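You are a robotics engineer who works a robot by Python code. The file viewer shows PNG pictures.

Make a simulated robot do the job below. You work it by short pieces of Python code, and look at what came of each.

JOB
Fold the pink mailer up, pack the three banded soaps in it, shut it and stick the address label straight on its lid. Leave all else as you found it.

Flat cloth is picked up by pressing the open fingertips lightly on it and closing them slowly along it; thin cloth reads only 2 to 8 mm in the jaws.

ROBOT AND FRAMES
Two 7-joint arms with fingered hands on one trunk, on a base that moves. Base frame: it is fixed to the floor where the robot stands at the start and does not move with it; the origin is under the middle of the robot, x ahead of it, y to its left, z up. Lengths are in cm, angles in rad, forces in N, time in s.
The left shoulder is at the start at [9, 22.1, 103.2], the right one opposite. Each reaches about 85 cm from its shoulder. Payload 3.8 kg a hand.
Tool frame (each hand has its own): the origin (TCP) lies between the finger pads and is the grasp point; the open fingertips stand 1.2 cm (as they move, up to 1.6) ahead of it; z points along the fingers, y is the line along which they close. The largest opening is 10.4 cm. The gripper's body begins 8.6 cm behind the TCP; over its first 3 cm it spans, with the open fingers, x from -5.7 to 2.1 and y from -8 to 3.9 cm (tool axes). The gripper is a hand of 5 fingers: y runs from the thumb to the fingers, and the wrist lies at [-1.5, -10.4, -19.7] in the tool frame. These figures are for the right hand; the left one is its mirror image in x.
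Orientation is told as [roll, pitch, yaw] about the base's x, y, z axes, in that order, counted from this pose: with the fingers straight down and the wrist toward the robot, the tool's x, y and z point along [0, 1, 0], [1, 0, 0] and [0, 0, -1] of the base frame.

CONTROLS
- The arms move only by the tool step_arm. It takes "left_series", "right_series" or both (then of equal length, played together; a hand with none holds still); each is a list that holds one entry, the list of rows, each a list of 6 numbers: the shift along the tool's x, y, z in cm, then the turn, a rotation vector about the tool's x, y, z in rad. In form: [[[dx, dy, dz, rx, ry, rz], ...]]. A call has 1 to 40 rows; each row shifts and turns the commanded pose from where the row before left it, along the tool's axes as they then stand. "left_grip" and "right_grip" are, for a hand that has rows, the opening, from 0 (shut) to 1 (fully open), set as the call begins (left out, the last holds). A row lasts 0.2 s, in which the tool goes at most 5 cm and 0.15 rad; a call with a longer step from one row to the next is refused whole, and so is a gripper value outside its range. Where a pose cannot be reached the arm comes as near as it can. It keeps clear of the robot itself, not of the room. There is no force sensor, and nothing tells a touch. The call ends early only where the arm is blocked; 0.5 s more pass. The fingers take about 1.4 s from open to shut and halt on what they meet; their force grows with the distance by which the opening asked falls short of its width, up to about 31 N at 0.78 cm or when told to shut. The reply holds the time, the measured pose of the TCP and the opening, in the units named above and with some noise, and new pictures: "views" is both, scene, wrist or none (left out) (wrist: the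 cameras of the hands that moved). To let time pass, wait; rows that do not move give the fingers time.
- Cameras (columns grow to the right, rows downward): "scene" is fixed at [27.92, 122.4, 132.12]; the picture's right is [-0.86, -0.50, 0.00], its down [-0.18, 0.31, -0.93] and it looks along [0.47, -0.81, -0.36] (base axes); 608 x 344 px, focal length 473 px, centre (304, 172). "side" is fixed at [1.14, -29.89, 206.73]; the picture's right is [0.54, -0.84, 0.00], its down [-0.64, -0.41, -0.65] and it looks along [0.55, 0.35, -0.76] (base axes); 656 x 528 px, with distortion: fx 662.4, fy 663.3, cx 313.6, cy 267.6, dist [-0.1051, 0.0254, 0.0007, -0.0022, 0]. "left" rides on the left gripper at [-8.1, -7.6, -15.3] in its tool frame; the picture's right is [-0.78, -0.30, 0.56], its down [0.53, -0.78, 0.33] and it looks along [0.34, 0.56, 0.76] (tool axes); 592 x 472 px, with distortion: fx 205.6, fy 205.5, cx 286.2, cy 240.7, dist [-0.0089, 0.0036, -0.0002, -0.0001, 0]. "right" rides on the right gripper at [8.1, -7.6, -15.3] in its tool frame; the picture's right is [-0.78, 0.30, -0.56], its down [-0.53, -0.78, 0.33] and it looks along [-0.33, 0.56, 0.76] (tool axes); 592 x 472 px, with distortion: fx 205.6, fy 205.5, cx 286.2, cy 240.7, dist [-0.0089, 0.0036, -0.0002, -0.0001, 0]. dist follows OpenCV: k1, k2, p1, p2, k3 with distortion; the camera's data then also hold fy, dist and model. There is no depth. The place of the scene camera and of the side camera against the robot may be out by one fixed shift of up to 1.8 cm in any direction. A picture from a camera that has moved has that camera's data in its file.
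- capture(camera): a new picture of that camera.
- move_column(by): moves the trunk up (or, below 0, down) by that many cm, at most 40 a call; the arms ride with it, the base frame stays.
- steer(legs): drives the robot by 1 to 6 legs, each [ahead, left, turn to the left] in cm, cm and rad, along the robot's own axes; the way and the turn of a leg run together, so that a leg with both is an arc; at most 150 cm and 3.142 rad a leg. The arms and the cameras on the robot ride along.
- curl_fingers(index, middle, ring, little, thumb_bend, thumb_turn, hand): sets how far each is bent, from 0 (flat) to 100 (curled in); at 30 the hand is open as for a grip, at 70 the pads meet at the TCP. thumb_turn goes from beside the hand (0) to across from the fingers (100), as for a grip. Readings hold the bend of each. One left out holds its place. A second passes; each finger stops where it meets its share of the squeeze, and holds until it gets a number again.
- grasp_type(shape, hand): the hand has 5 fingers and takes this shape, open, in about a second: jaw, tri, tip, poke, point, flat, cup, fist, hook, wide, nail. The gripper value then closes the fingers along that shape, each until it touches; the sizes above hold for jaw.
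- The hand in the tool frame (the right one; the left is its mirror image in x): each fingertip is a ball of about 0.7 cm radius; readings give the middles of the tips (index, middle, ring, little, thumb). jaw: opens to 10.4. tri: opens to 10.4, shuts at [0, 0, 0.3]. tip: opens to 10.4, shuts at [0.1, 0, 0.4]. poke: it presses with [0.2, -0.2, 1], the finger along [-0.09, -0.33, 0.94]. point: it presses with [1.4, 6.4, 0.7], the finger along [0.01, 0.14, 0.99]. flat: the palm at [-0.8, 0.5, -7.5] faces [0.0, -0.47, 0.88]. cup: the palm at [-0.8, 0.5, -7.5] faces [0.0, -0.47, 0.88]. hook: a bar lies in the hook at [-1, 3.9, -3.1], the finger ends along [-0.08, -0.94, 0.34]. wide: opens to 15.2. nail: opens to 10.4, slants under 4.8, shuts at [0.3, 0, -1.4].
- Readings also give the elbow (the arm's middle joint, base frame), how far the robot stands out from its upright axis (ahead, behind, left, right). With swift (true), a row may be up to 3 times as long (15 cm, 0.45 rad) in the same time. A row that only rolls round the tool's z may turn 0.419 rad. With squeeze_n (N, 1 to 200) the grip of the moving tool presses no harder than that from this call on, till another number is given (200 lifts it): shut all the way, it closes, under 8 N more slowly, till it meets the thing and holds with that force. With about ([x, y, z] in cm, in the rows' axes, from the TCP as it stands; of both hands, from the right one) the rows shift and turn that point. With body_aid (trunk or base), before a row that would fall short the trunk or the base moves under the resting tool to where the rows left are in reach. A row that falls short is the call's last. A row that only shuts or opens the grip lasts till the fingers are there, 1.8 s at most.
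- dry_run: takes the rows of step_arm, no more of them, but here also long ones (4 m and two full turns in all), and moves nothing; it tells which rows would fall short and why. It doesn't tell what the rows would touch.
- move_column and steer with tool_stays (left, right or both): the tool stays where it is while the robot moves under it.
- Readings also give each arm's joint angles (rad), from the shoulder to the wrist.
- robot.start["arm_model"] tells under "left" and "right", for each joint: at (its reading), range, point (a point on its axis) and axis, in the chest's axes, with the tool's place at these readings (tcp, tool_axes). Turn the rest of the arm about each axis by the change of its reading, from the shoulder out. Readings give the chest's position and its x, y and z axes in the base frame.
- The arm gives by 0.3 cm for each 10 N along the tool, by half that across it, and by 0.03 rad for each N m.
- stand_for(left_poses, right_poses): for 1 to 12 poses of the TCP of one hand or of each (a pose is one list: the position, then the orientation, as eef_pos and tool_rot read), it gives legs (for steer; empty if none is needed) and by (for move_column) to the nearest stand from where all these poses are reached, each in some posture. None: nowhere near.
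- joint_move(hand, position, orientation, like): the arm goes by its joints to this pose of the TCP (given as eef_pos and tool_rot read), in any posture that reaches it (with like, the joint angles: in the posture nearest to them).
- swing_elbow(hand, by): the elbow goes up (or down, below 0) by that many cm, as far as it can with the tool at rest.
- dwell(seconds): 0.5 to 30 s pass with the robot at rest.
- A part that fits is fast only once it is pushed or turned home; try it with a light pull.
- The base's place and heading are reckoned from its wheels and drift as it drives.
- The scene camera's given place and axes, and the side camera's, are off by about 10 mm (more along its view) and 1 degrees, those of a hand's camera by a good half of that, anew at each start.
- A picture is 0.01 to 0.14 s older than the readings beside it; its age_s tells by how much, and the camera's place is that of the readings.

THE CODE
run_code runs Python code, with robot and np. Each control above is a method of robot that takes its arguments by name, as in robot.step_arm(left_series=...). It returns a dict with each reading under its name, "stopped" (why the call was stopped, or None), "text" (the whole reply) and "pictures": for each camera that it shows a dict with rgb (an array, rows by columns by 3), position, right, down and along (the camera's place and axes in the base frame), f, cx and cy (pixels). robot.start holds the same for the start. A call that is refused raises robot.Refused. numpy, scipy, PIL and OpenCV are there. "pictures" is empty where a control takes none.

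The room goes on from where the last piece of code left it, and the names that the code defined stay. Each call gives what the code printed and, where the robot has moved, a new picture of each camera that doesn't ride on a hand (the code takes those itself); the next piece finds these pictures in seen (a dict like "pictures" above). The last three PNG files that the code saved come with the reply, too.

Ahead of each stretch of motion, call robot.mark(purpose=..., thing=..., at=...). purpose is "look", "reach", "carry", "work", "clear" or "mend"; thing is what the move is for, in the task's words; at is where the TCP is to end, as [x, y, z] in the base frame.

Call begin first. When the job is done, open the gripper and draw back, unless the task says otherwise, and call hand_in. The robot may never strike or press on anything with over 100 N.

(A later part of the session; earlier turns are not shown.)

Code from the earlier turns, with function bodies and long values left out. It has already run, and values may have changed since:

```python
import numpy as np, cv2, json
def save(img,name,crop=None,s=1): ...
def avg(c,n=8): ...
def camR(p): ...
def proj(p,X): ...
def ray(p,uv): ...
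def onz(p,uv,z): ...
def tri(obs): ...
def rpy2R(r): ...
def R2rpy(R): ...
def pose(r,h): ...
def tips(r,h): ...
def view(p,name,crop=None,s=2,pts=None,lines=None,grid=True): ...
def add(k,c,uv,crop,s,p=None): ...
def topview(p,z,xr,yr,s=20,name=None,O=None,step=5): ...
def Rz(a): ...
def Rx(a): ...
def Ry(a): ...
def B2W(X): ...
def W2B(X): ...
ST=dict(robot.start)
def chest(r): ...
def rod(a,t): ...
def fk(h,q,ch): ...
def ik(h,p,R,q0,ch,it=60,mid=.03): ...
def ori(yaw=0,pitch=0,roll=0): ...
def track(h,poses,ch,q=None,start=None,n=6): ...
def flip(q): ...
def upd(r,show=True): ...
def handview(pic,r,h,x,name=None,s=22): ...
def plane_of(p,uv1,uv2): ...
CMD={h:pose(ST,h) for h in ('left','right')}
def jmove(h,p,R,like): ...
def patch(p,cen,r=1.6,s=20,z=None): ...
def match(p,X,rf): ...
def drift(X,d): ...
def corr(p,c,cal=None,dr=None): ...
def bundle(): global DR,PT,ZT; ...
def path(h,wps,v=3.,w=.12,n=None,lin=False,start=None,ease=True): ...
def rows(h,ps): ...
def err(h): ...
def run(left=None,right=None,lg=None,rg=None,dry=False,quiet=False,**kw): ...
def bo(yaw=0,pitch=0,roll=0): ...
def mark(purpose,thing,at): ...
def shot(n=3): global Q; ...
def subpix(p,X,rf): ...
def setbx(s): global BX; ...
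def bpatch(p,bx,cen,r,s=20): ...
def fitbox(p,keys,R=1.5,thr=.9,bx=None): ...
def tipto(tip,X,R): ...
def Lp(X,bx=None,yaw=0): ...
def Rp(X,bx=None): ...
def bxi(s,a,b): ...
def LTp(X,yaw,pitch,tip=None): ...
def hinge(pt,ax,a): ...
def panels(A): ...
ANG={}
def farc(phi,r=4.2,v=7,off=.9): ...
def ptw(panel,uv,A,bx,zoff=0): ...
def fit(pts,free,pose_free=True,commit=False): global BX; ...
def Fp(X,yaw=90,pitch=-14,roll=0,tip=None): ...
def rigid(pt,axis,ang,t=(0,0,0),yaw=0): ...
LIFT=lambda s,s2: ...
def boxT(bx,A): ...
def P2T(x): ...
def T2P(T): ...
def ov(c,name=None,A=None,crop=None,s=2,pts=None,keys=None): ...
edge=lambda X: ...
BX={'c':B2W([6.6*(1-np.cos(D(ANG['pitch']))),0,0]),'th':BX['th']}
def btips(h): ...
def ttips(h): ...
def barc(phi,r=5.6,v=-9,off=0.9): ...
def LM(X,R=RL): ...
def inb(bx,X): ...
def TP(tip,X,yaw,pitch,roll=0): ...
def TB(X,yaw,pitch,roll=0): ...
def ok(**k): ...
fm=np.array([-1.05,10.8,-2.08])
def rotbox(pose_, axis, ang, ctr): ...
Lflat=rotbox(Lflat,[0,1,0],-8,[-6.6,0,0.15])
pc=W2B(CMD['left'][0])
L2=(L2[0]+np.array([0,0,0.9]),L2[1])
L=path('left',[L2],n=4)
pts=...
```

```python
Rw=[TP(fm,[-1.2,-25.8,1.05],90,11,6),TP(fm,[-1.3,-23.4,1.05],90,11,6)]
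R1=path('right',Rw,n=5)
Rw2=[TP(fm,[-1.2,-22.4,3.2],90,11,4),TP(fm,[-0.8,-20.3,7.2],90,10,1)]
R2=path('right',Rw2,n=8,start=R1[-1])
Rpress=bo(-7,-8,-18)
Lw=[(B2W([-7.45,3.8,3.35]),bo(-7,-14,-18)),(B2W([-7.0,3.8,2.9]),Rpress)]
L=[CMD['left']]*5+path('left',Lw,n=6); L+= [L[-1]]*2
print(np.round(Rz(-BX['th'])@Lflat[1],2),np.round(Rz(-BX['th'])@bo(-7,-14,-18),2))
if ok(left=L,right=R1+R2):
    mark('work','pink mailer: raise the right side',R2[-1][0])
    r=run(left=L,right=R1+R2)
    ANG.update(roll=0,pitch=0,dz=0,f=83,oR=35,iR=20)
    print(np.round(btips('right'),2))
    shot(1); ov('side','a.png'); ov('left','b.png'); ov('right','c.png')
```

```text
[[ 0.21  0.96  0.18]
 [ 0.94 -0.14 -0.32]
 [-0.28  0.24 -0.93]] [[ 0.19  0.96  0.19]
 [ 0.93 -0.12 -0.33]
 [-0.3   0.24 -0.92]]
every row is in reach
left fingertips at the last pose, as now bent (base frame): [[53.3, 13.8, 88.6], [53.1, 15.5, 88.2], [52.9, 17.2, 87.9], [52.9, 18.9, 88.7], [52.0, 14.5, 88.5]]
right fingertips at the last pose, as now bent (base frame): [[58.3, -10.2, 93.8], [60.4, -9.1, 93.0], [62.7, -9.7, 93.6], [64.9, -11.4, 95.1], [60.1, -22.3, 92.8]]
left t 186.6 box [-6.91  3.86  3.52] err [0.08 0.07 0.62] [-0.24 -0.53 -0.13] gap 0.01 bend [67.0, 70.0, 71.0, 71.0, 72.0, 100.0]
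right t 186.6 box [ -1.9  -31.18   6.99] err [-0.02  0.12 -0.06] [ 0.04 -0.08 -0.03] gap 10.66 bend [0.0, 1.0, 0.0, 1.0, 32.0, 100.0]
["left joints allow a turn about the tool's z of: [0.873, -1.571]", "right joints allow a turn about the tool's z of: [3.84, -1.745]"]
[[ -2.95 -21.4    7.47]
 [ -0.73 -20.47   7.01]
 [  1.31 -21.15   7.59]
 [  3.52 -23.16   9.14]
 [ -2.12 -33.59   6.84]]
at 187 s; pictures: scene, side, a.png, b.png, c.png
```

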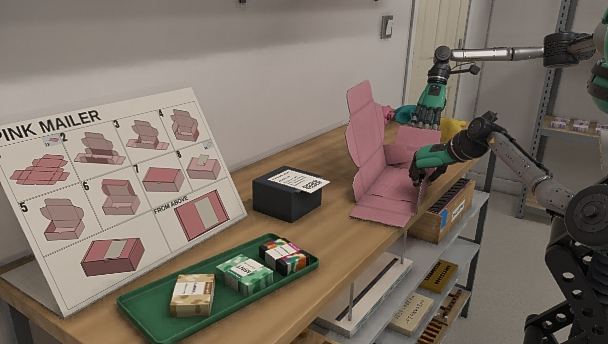

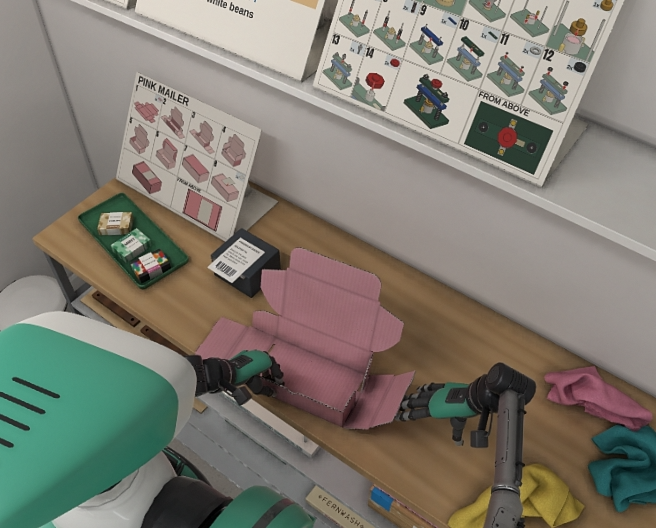

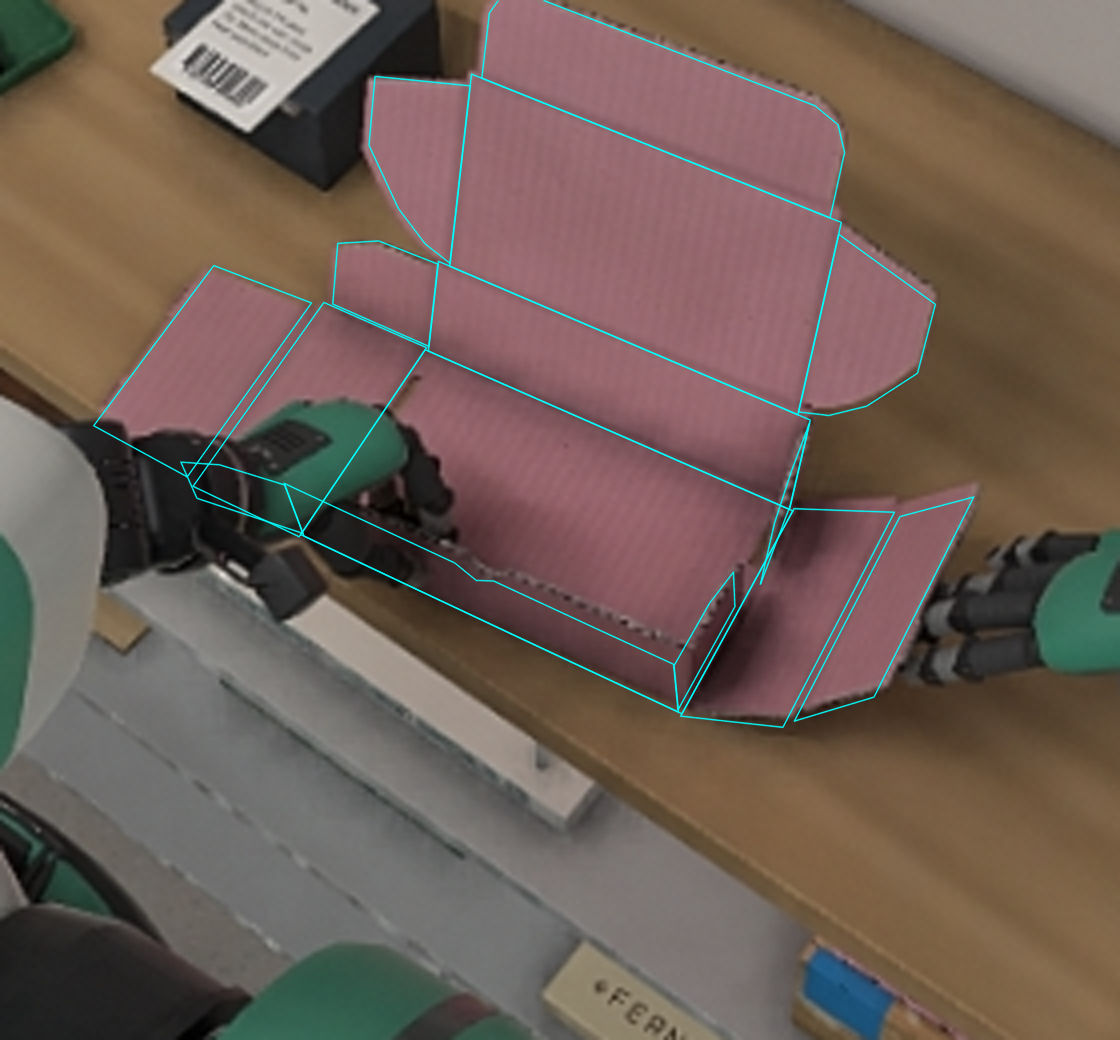

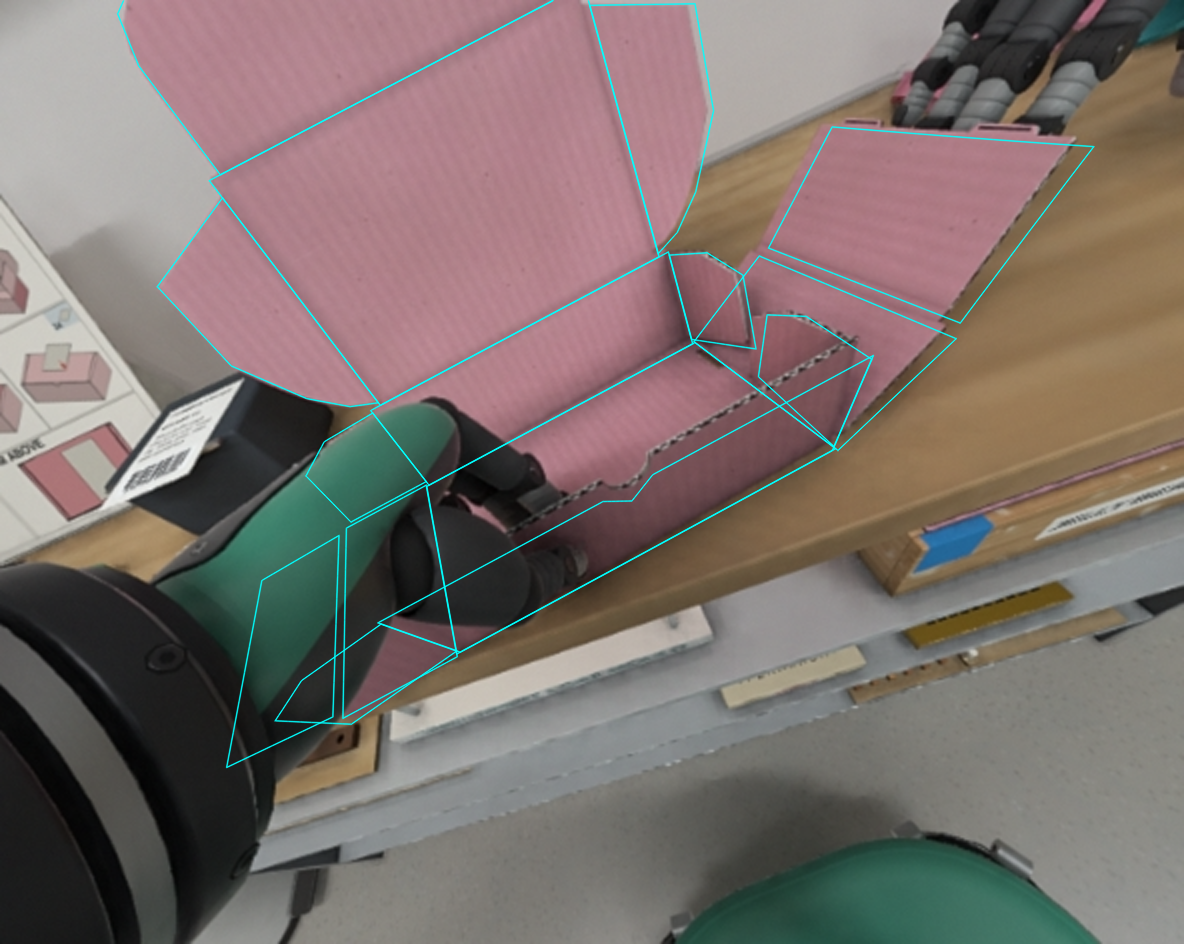

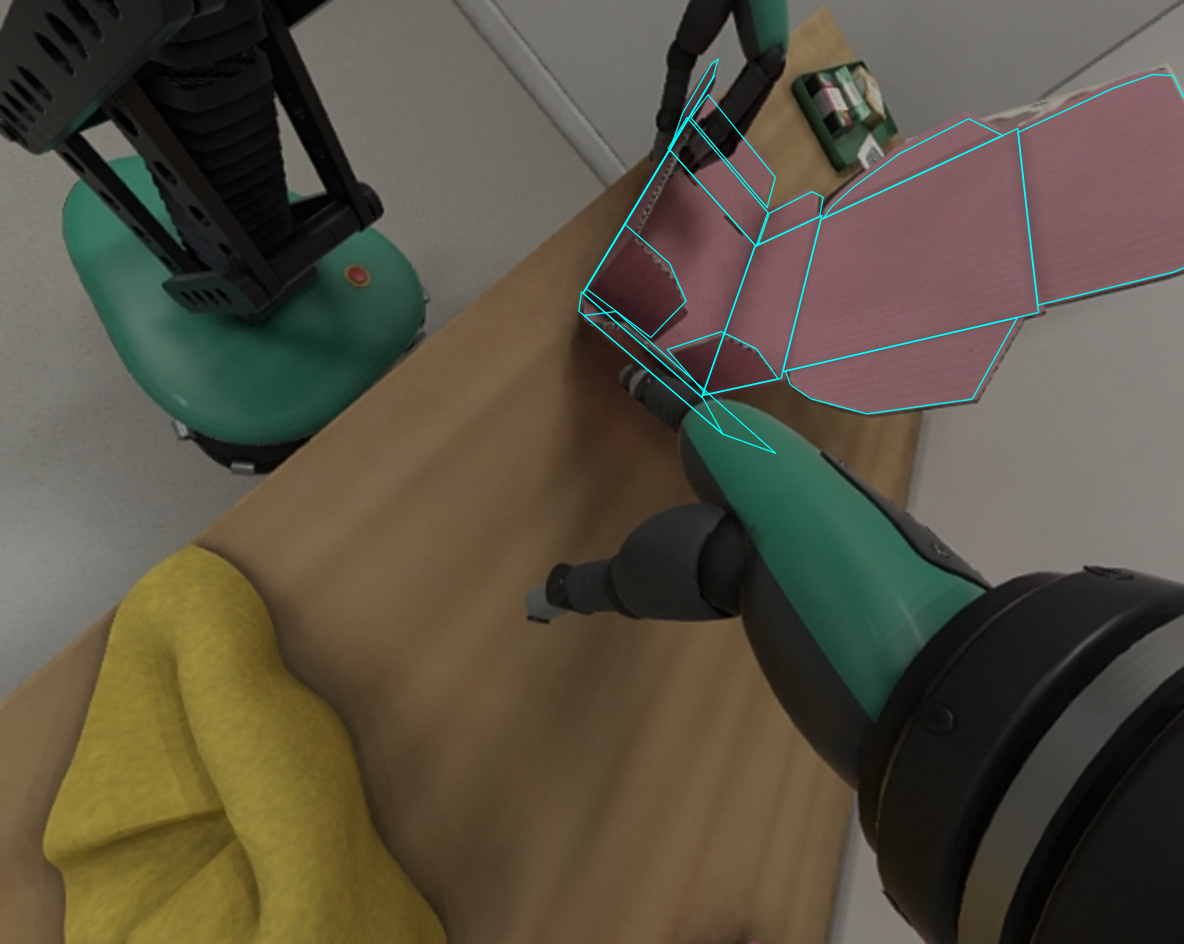

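```python
Rw=[TP(fm,[-0.4,-16.6,9.6],90,9,0),TP(fm,[0.0,-13.0,10.5],90,8,0)]
R_=path('right',Rw,n=7)
if ok(right=R_):
    r=run(right=R_)
    ANG.update(f=90,b=73.5,oR=60,iR=58)
    print(np.round(btips('right'),2),err('left'))
    shot(1); ov('side','a.png'); ov('left','b.png'); ov('right','c.png')
```

```text
every row is in reach
right fingertips at the last pose, as now bent (base frame): [[58.5, -2.9, 96.9], [60.6, -2.0, 96.3], [62.8, -2.3, 96.9], [65.1, -4.2, 98.4], [60.4, -15.0, 95.6]]
right t 188.7 box [ -1.12 -23.74   9.91] err [-0.09  0.23 -0.03] [ 0.04  0.   -0.04] gap 11.67 bend [0.0, 0.0, 0.0, 1.0, 32.0, 100.0]
["right joints allow a turn about the tool's z of: [3.665, -1.92]"]
[[ -2.23 -13.26  11.68]
 [ -0.12 -12.98  10.3 ]
 [  2.06 -13.74  10.91]
 [  4.25 -15.79  12.42]
 [ -1.33 -26.15   9.67]] (array([0.09, 0.08, 0.62]), array([-0.  , -0.01, -0.  ]))
at 189 s; pictures: scene, side, a.png, b.png, c.png
```

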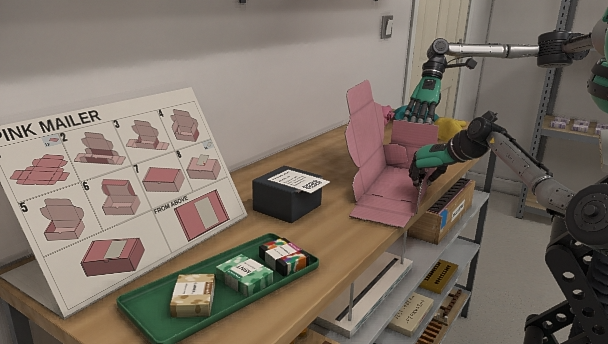

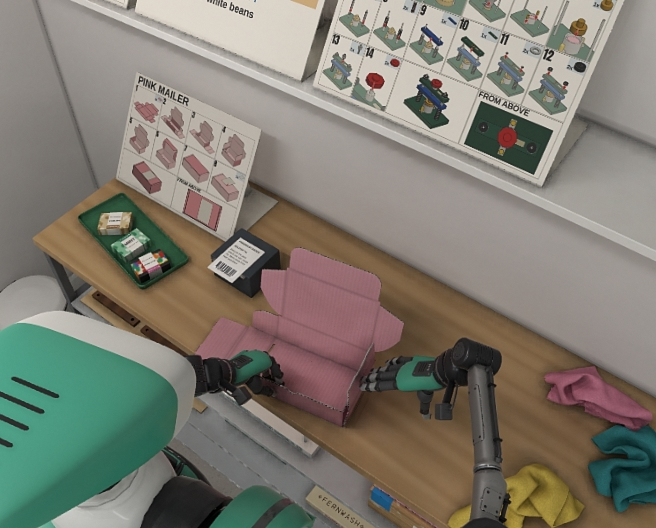

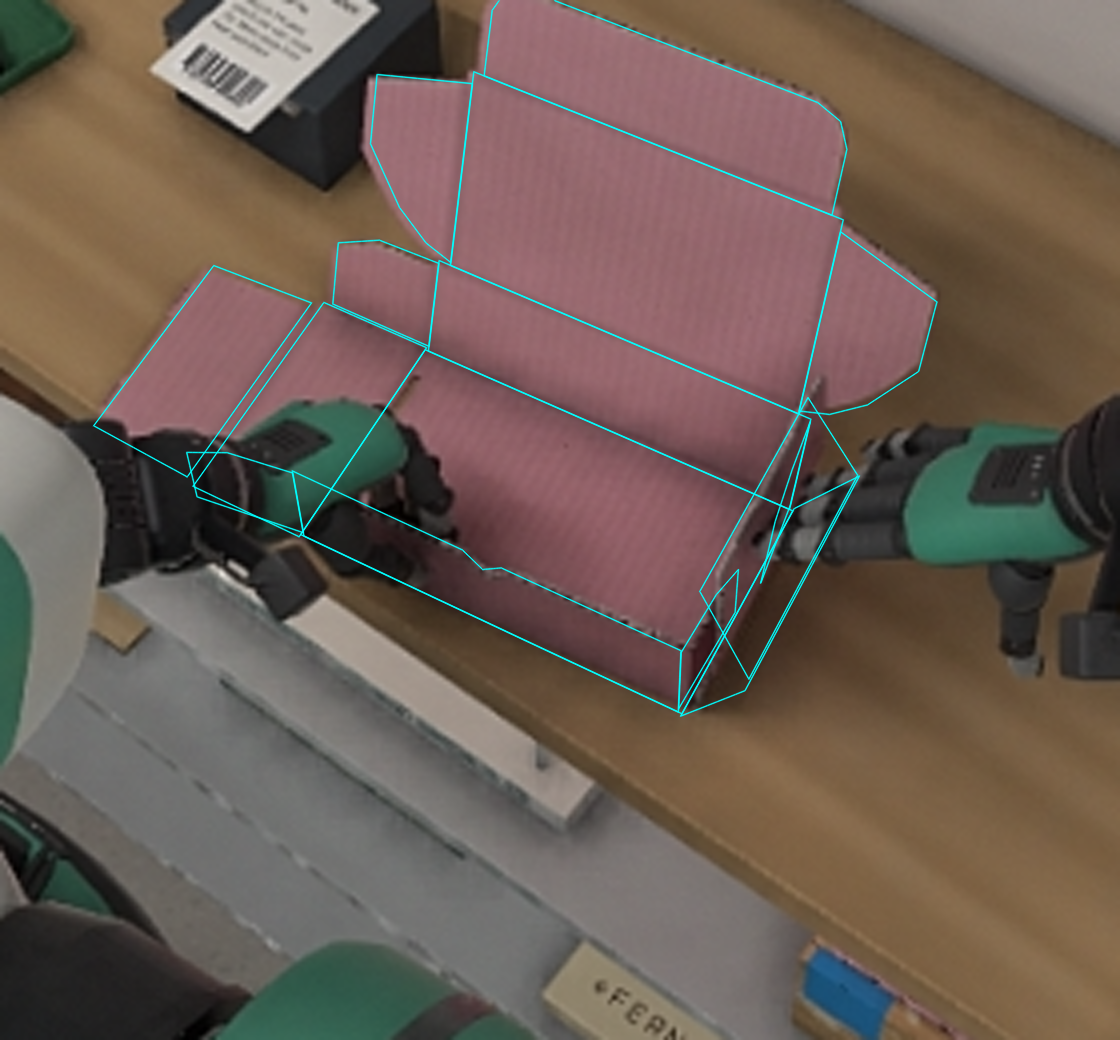

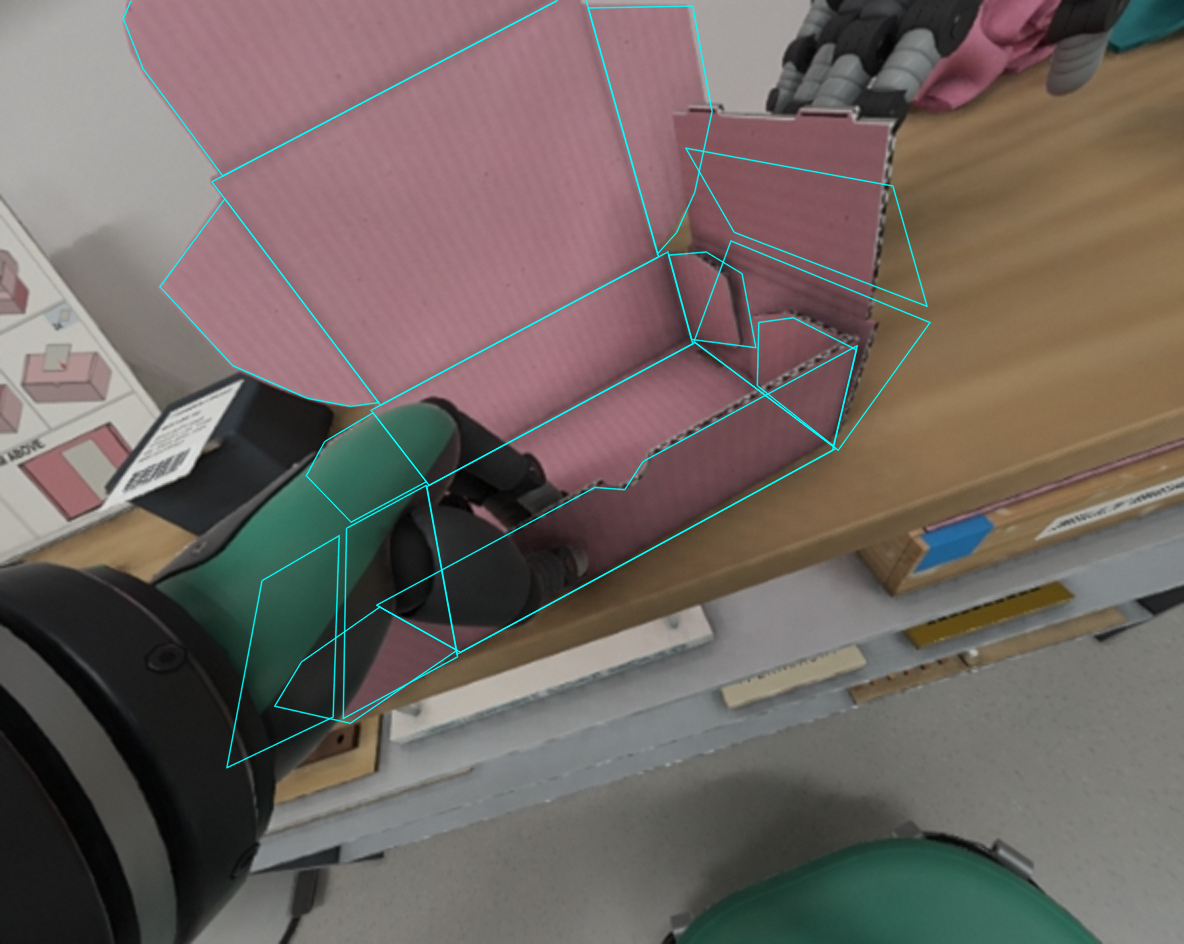

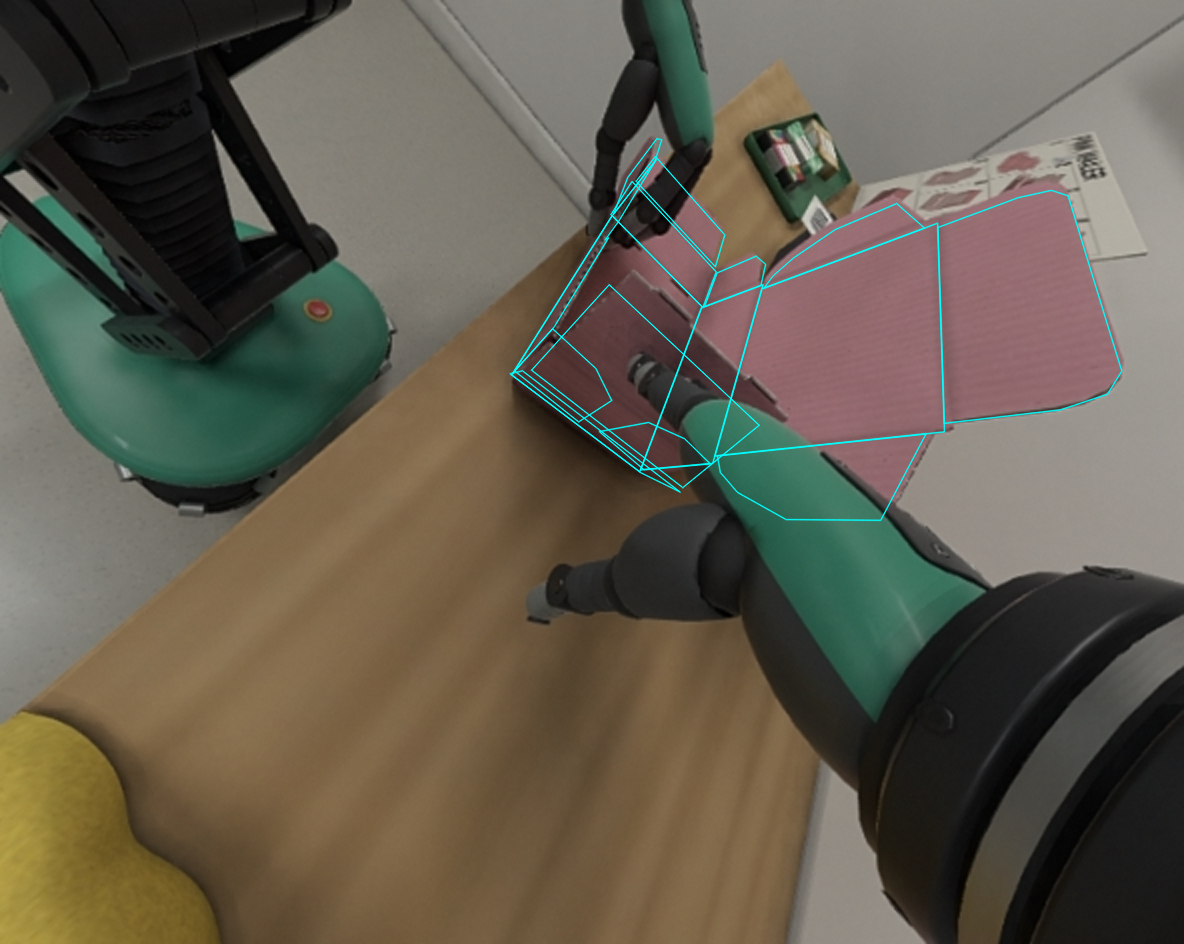

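```python
pts=[('left','iR',(6.05,-24.75),(673,115)),('left','iR',(-6.05,-24.75),(893,122)),('left','oR',(-6.75,-17.85),(876,323)),('right','iR',(-6.05,-24.75),(631,272)),('right','iR',(6.05,-24.75),(790,412)),
('side','iR',(6.05,-24.75),(822,378)),('side','iL',(6.05,24.75),(211,265)),('side','lid',(25.95,-10.3),(840,208)),('left','f',(-13.1,-11),(852,338)),('side','f',(-13.1,-11),(685,644)),('left','lid',(25.95,10.3),(213,180)),
('left','ebR',(6.95,-17.2),(741,345)),('left','efR',(-11.37,-17.2),(752,318)),('side','oR',(-6.75,-11.2),(688,708))]
fit(pts,['f','b','oR','iR','ebR','efR'],commit=True)
print(np.round(btips('right'),2))
view(Q['left'],'a.png',(320,30,480,240),5); view(Q['side'],'b.png',(320,330,420,440),10); view(Q['scene'],'c.png',(370,100,460,200),10)
```

```text
[59.87 11.28 85.96] 5.54 {'f': np.float64(89.2), 'b': np.float64(72.7), 'oR': np.float64(81.8), 'iR': np.float64(14.2), 'ebR': np.float64(86.8), 'efR': np.float64(89.5)} res mm [2.5 0.9 1.  2.2 4.9 5.4 0.5 2.9 0.7 1.  2.4 1.4 0.  0.5]
[[ -2.77 -13.18  11.68]
 [ -0.65 -12.93  10.3 ]
 [  1.51 -13.73  10.91]
 [  3.67 -15.82  12.42]
 [ -2.07 -26.09   9.67]]
at 189 s; pictures: a.png, b.png, c.png
```

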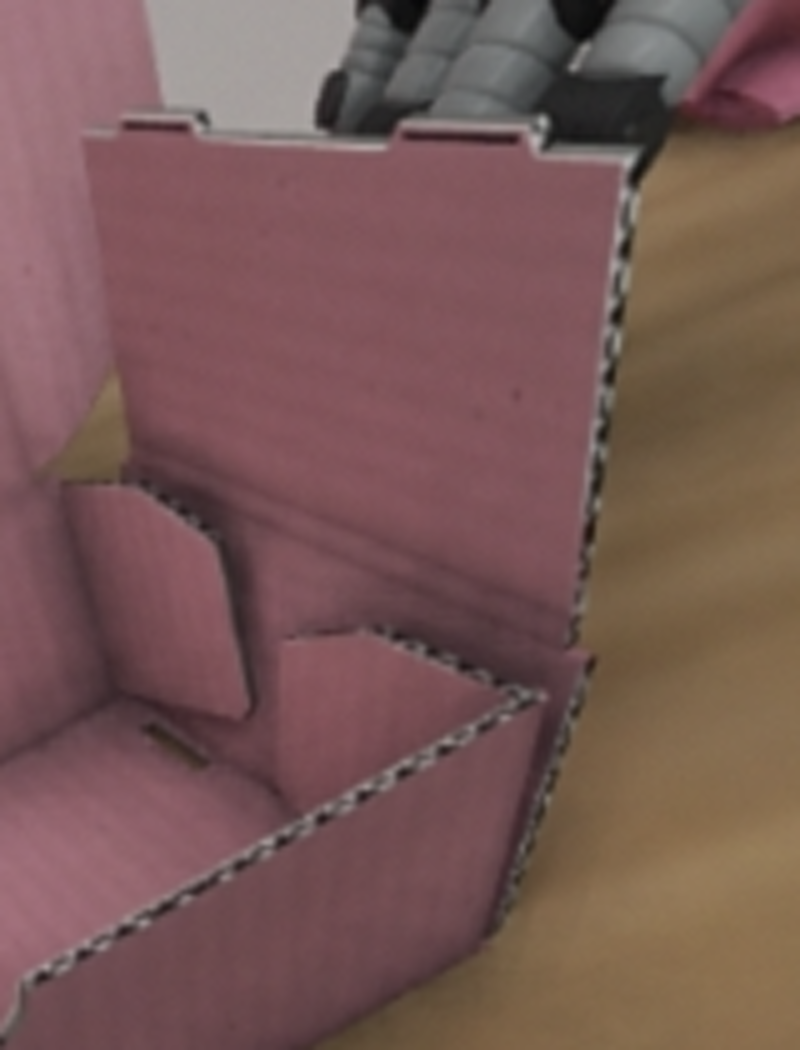

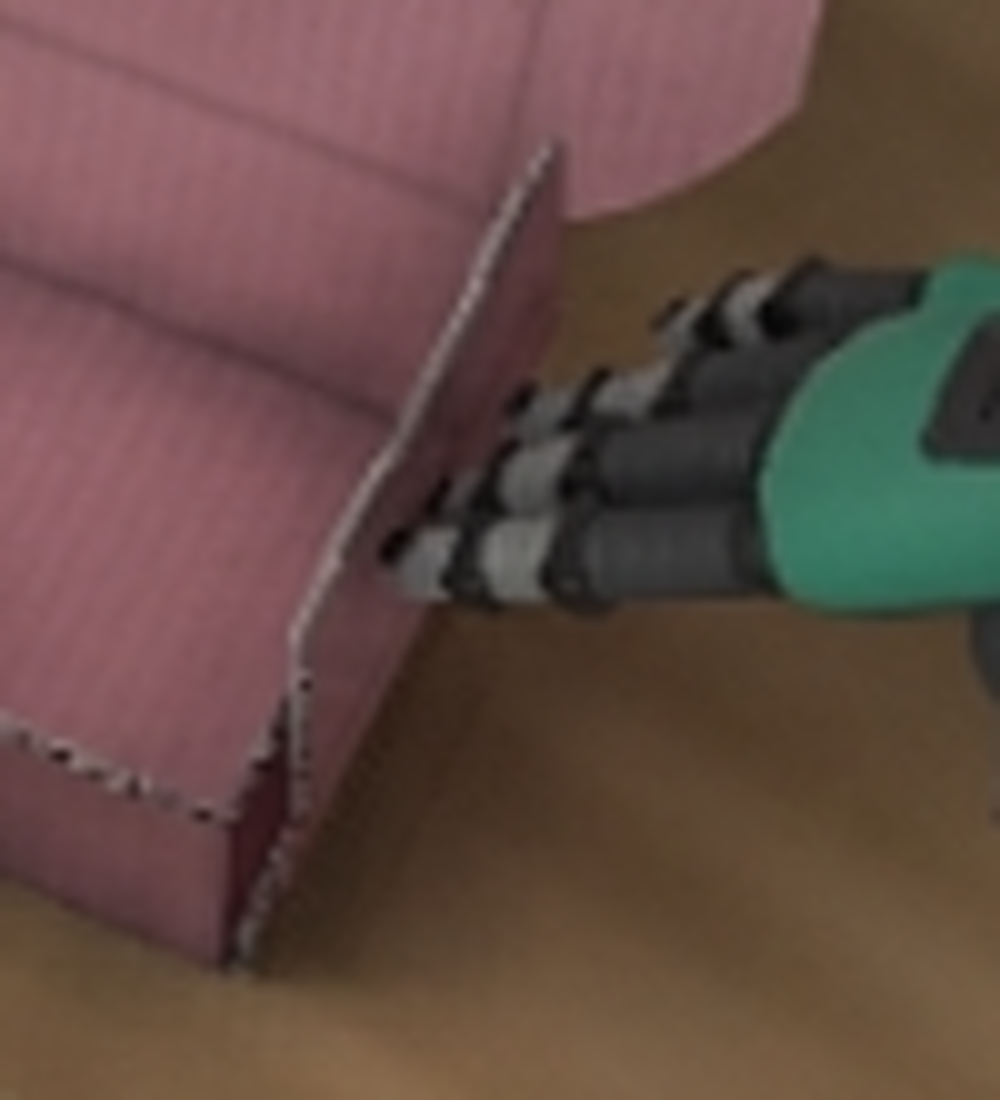

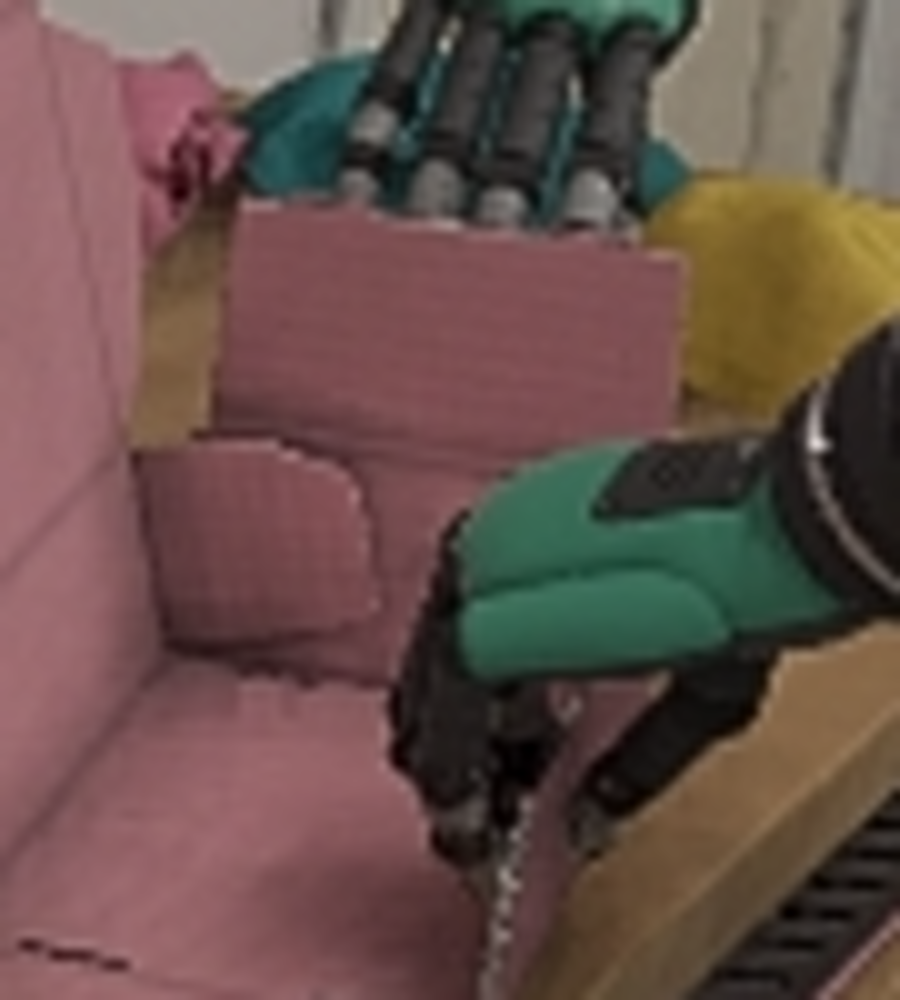

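```python
r=robot.curl_fingers(index=30,middle=30,ring=30,little=30,thumb_bend=67,hand='right'); upd(r)
print(ST['time'],ST['right_bend']); print(np.round(ttips('right'),2)); print(np.round(btips('right'),2))
m30=np.array([-1.1,5.9,0.4])
def FR(w,z,pitch,tip=m30,u=-0.3): return TP(tip,[u,-w,z],90,pitch,0)
Rw=[FR(15.5,10.2,-12),FR(12.2,11.6,-33),FR(8.3,11.2,-47),FR(6.5,9.3,-39)]
R_=path('right',Rw,n=14)
print(ok(right=R_))
ANG.update(oR=50,iR=10)
shot(1); ov('left','b.png'); ov('right','c.png')
```

```text
190.4 [31.0, 5.0, 26.0, 30.0, 33.0, 99.0]
[[ 0.55  5.75  0.18]
 [-1.17  9.75 -0.97]
 [-2.83  6.42  0.03]
 [-4.23  5.67 -1.85]
 [ 0.2  -2.66  0.65]]
[[ -2.29 -17.98   8.93]
 [ -0.51 -13.89   9.52]
 [  1.1  -17.35   8.99]
 [  2.48 -17.86  10.96]
 [ -2.08 -26.38   9.61]]
every row is in reach
right fingertips at the last pose, as now bent (base frame): [[58.5, 4.5, 95.4], [60.0, 7.0, 98.8], [61.9, 5.2, 95.9], [63.5, 3.6, 96.9], [59.5, -1.7, 89.8]]
True
at 190 s; pictures: scene, side, b.png, c.png
```

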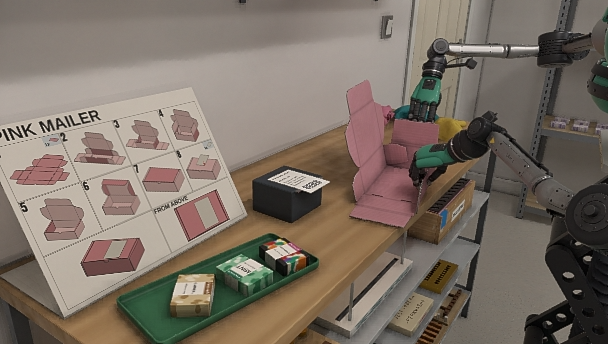

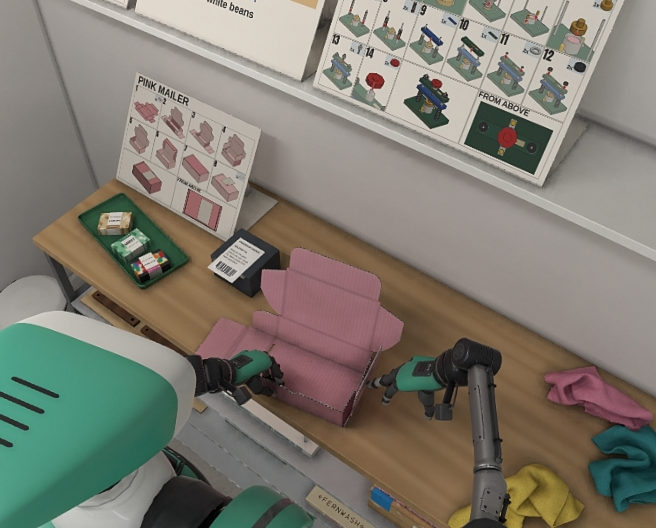

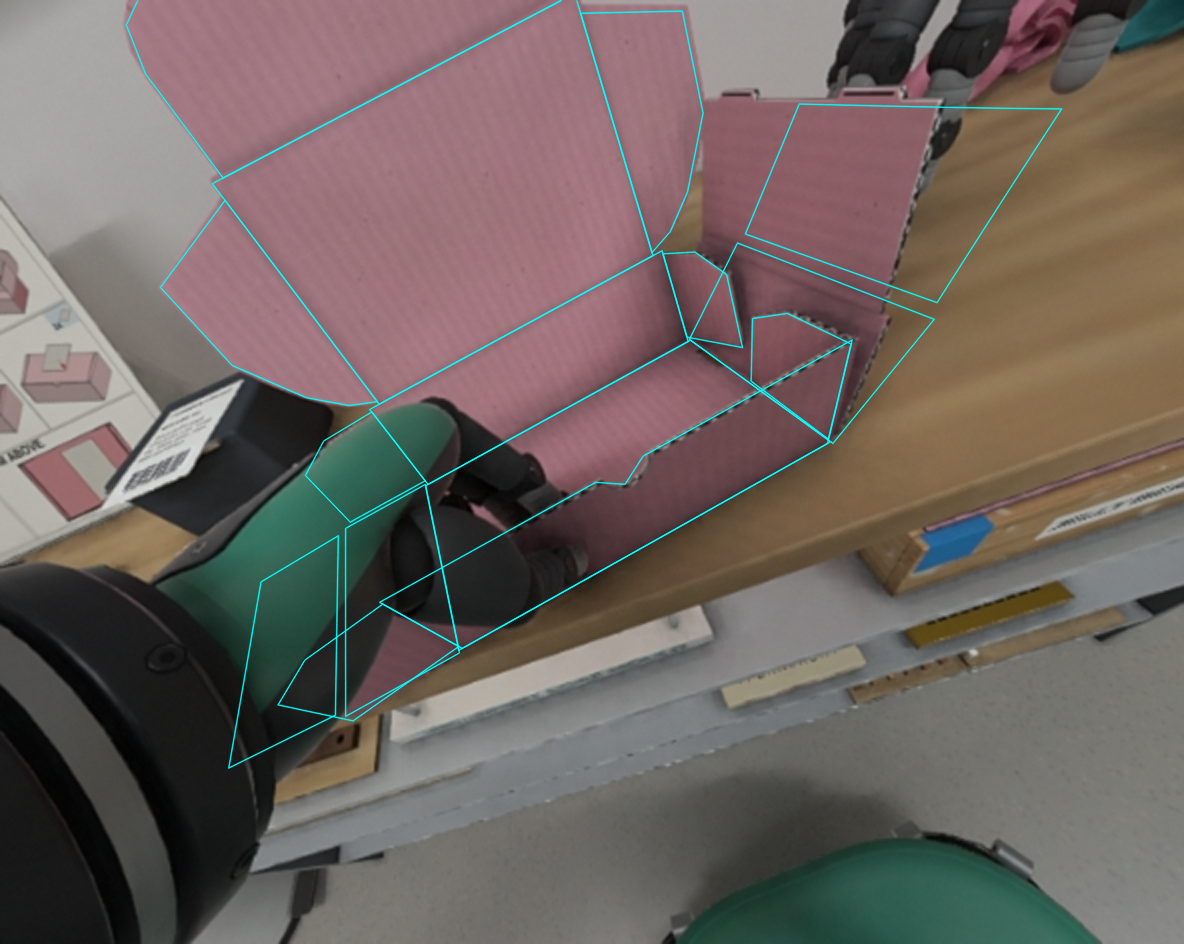

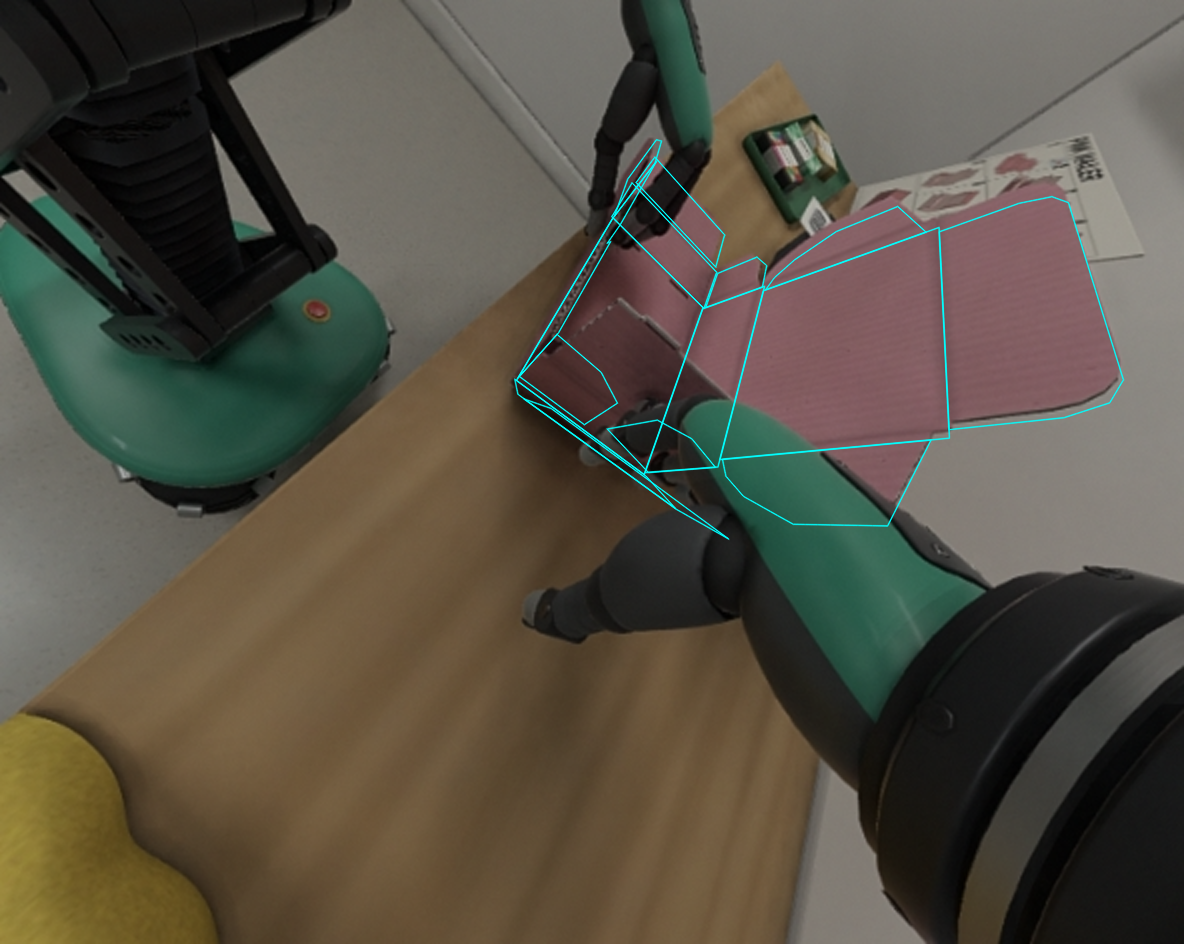

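```python
r=robot.curl_fingers(middle=30,hand='right'); upd(r)
print(ST['time'],ST['right_bend']); print(np.round(ttips('right'),2)); print(np.round(btips('right'),2))
print(r['text'][-300:])
shot(1); ov('left','b.png'); ov('right','c.png')
```

```text
191.3 [30.0, 5.0, 30.0, 31.0, 68.0, 98.0]
[[ 0.66  5.93  0.35]
 [-1.17  9.75 -0.97]
 [-2.82  5.97 -0.01]
 [-4.23  5.67 -1.85]
 [ 0.35 -1.3   0.37]]
[[ -2.39 -17.82   8.74]
 [ -0.5  -13.88   9.53]
 [  1.09 -17.78   9.1 ]
 [  2.5  -17.85  10.97]
 [ -2.2  -24.99   9.71]]
61, -1.213]
right_elbow: [32.09, -32.83, 118.66]
trunk travel left (down, up): [-34.4, 11.2]
robot x, y, heading: [12.15, 9.99, -0.001]
stands out: [55.5, 38.6, 44.0, 50.5]
chest position: [9.74, 9.87, 127.37]
chest axes: [[0.9995, 0.0005, -0.0331], [-0.0005, 1.0, 0.0002], [0.0331, -0.0001, 0.9995]]
at 191 s; pictures: scene, side, b.png, c.png
```

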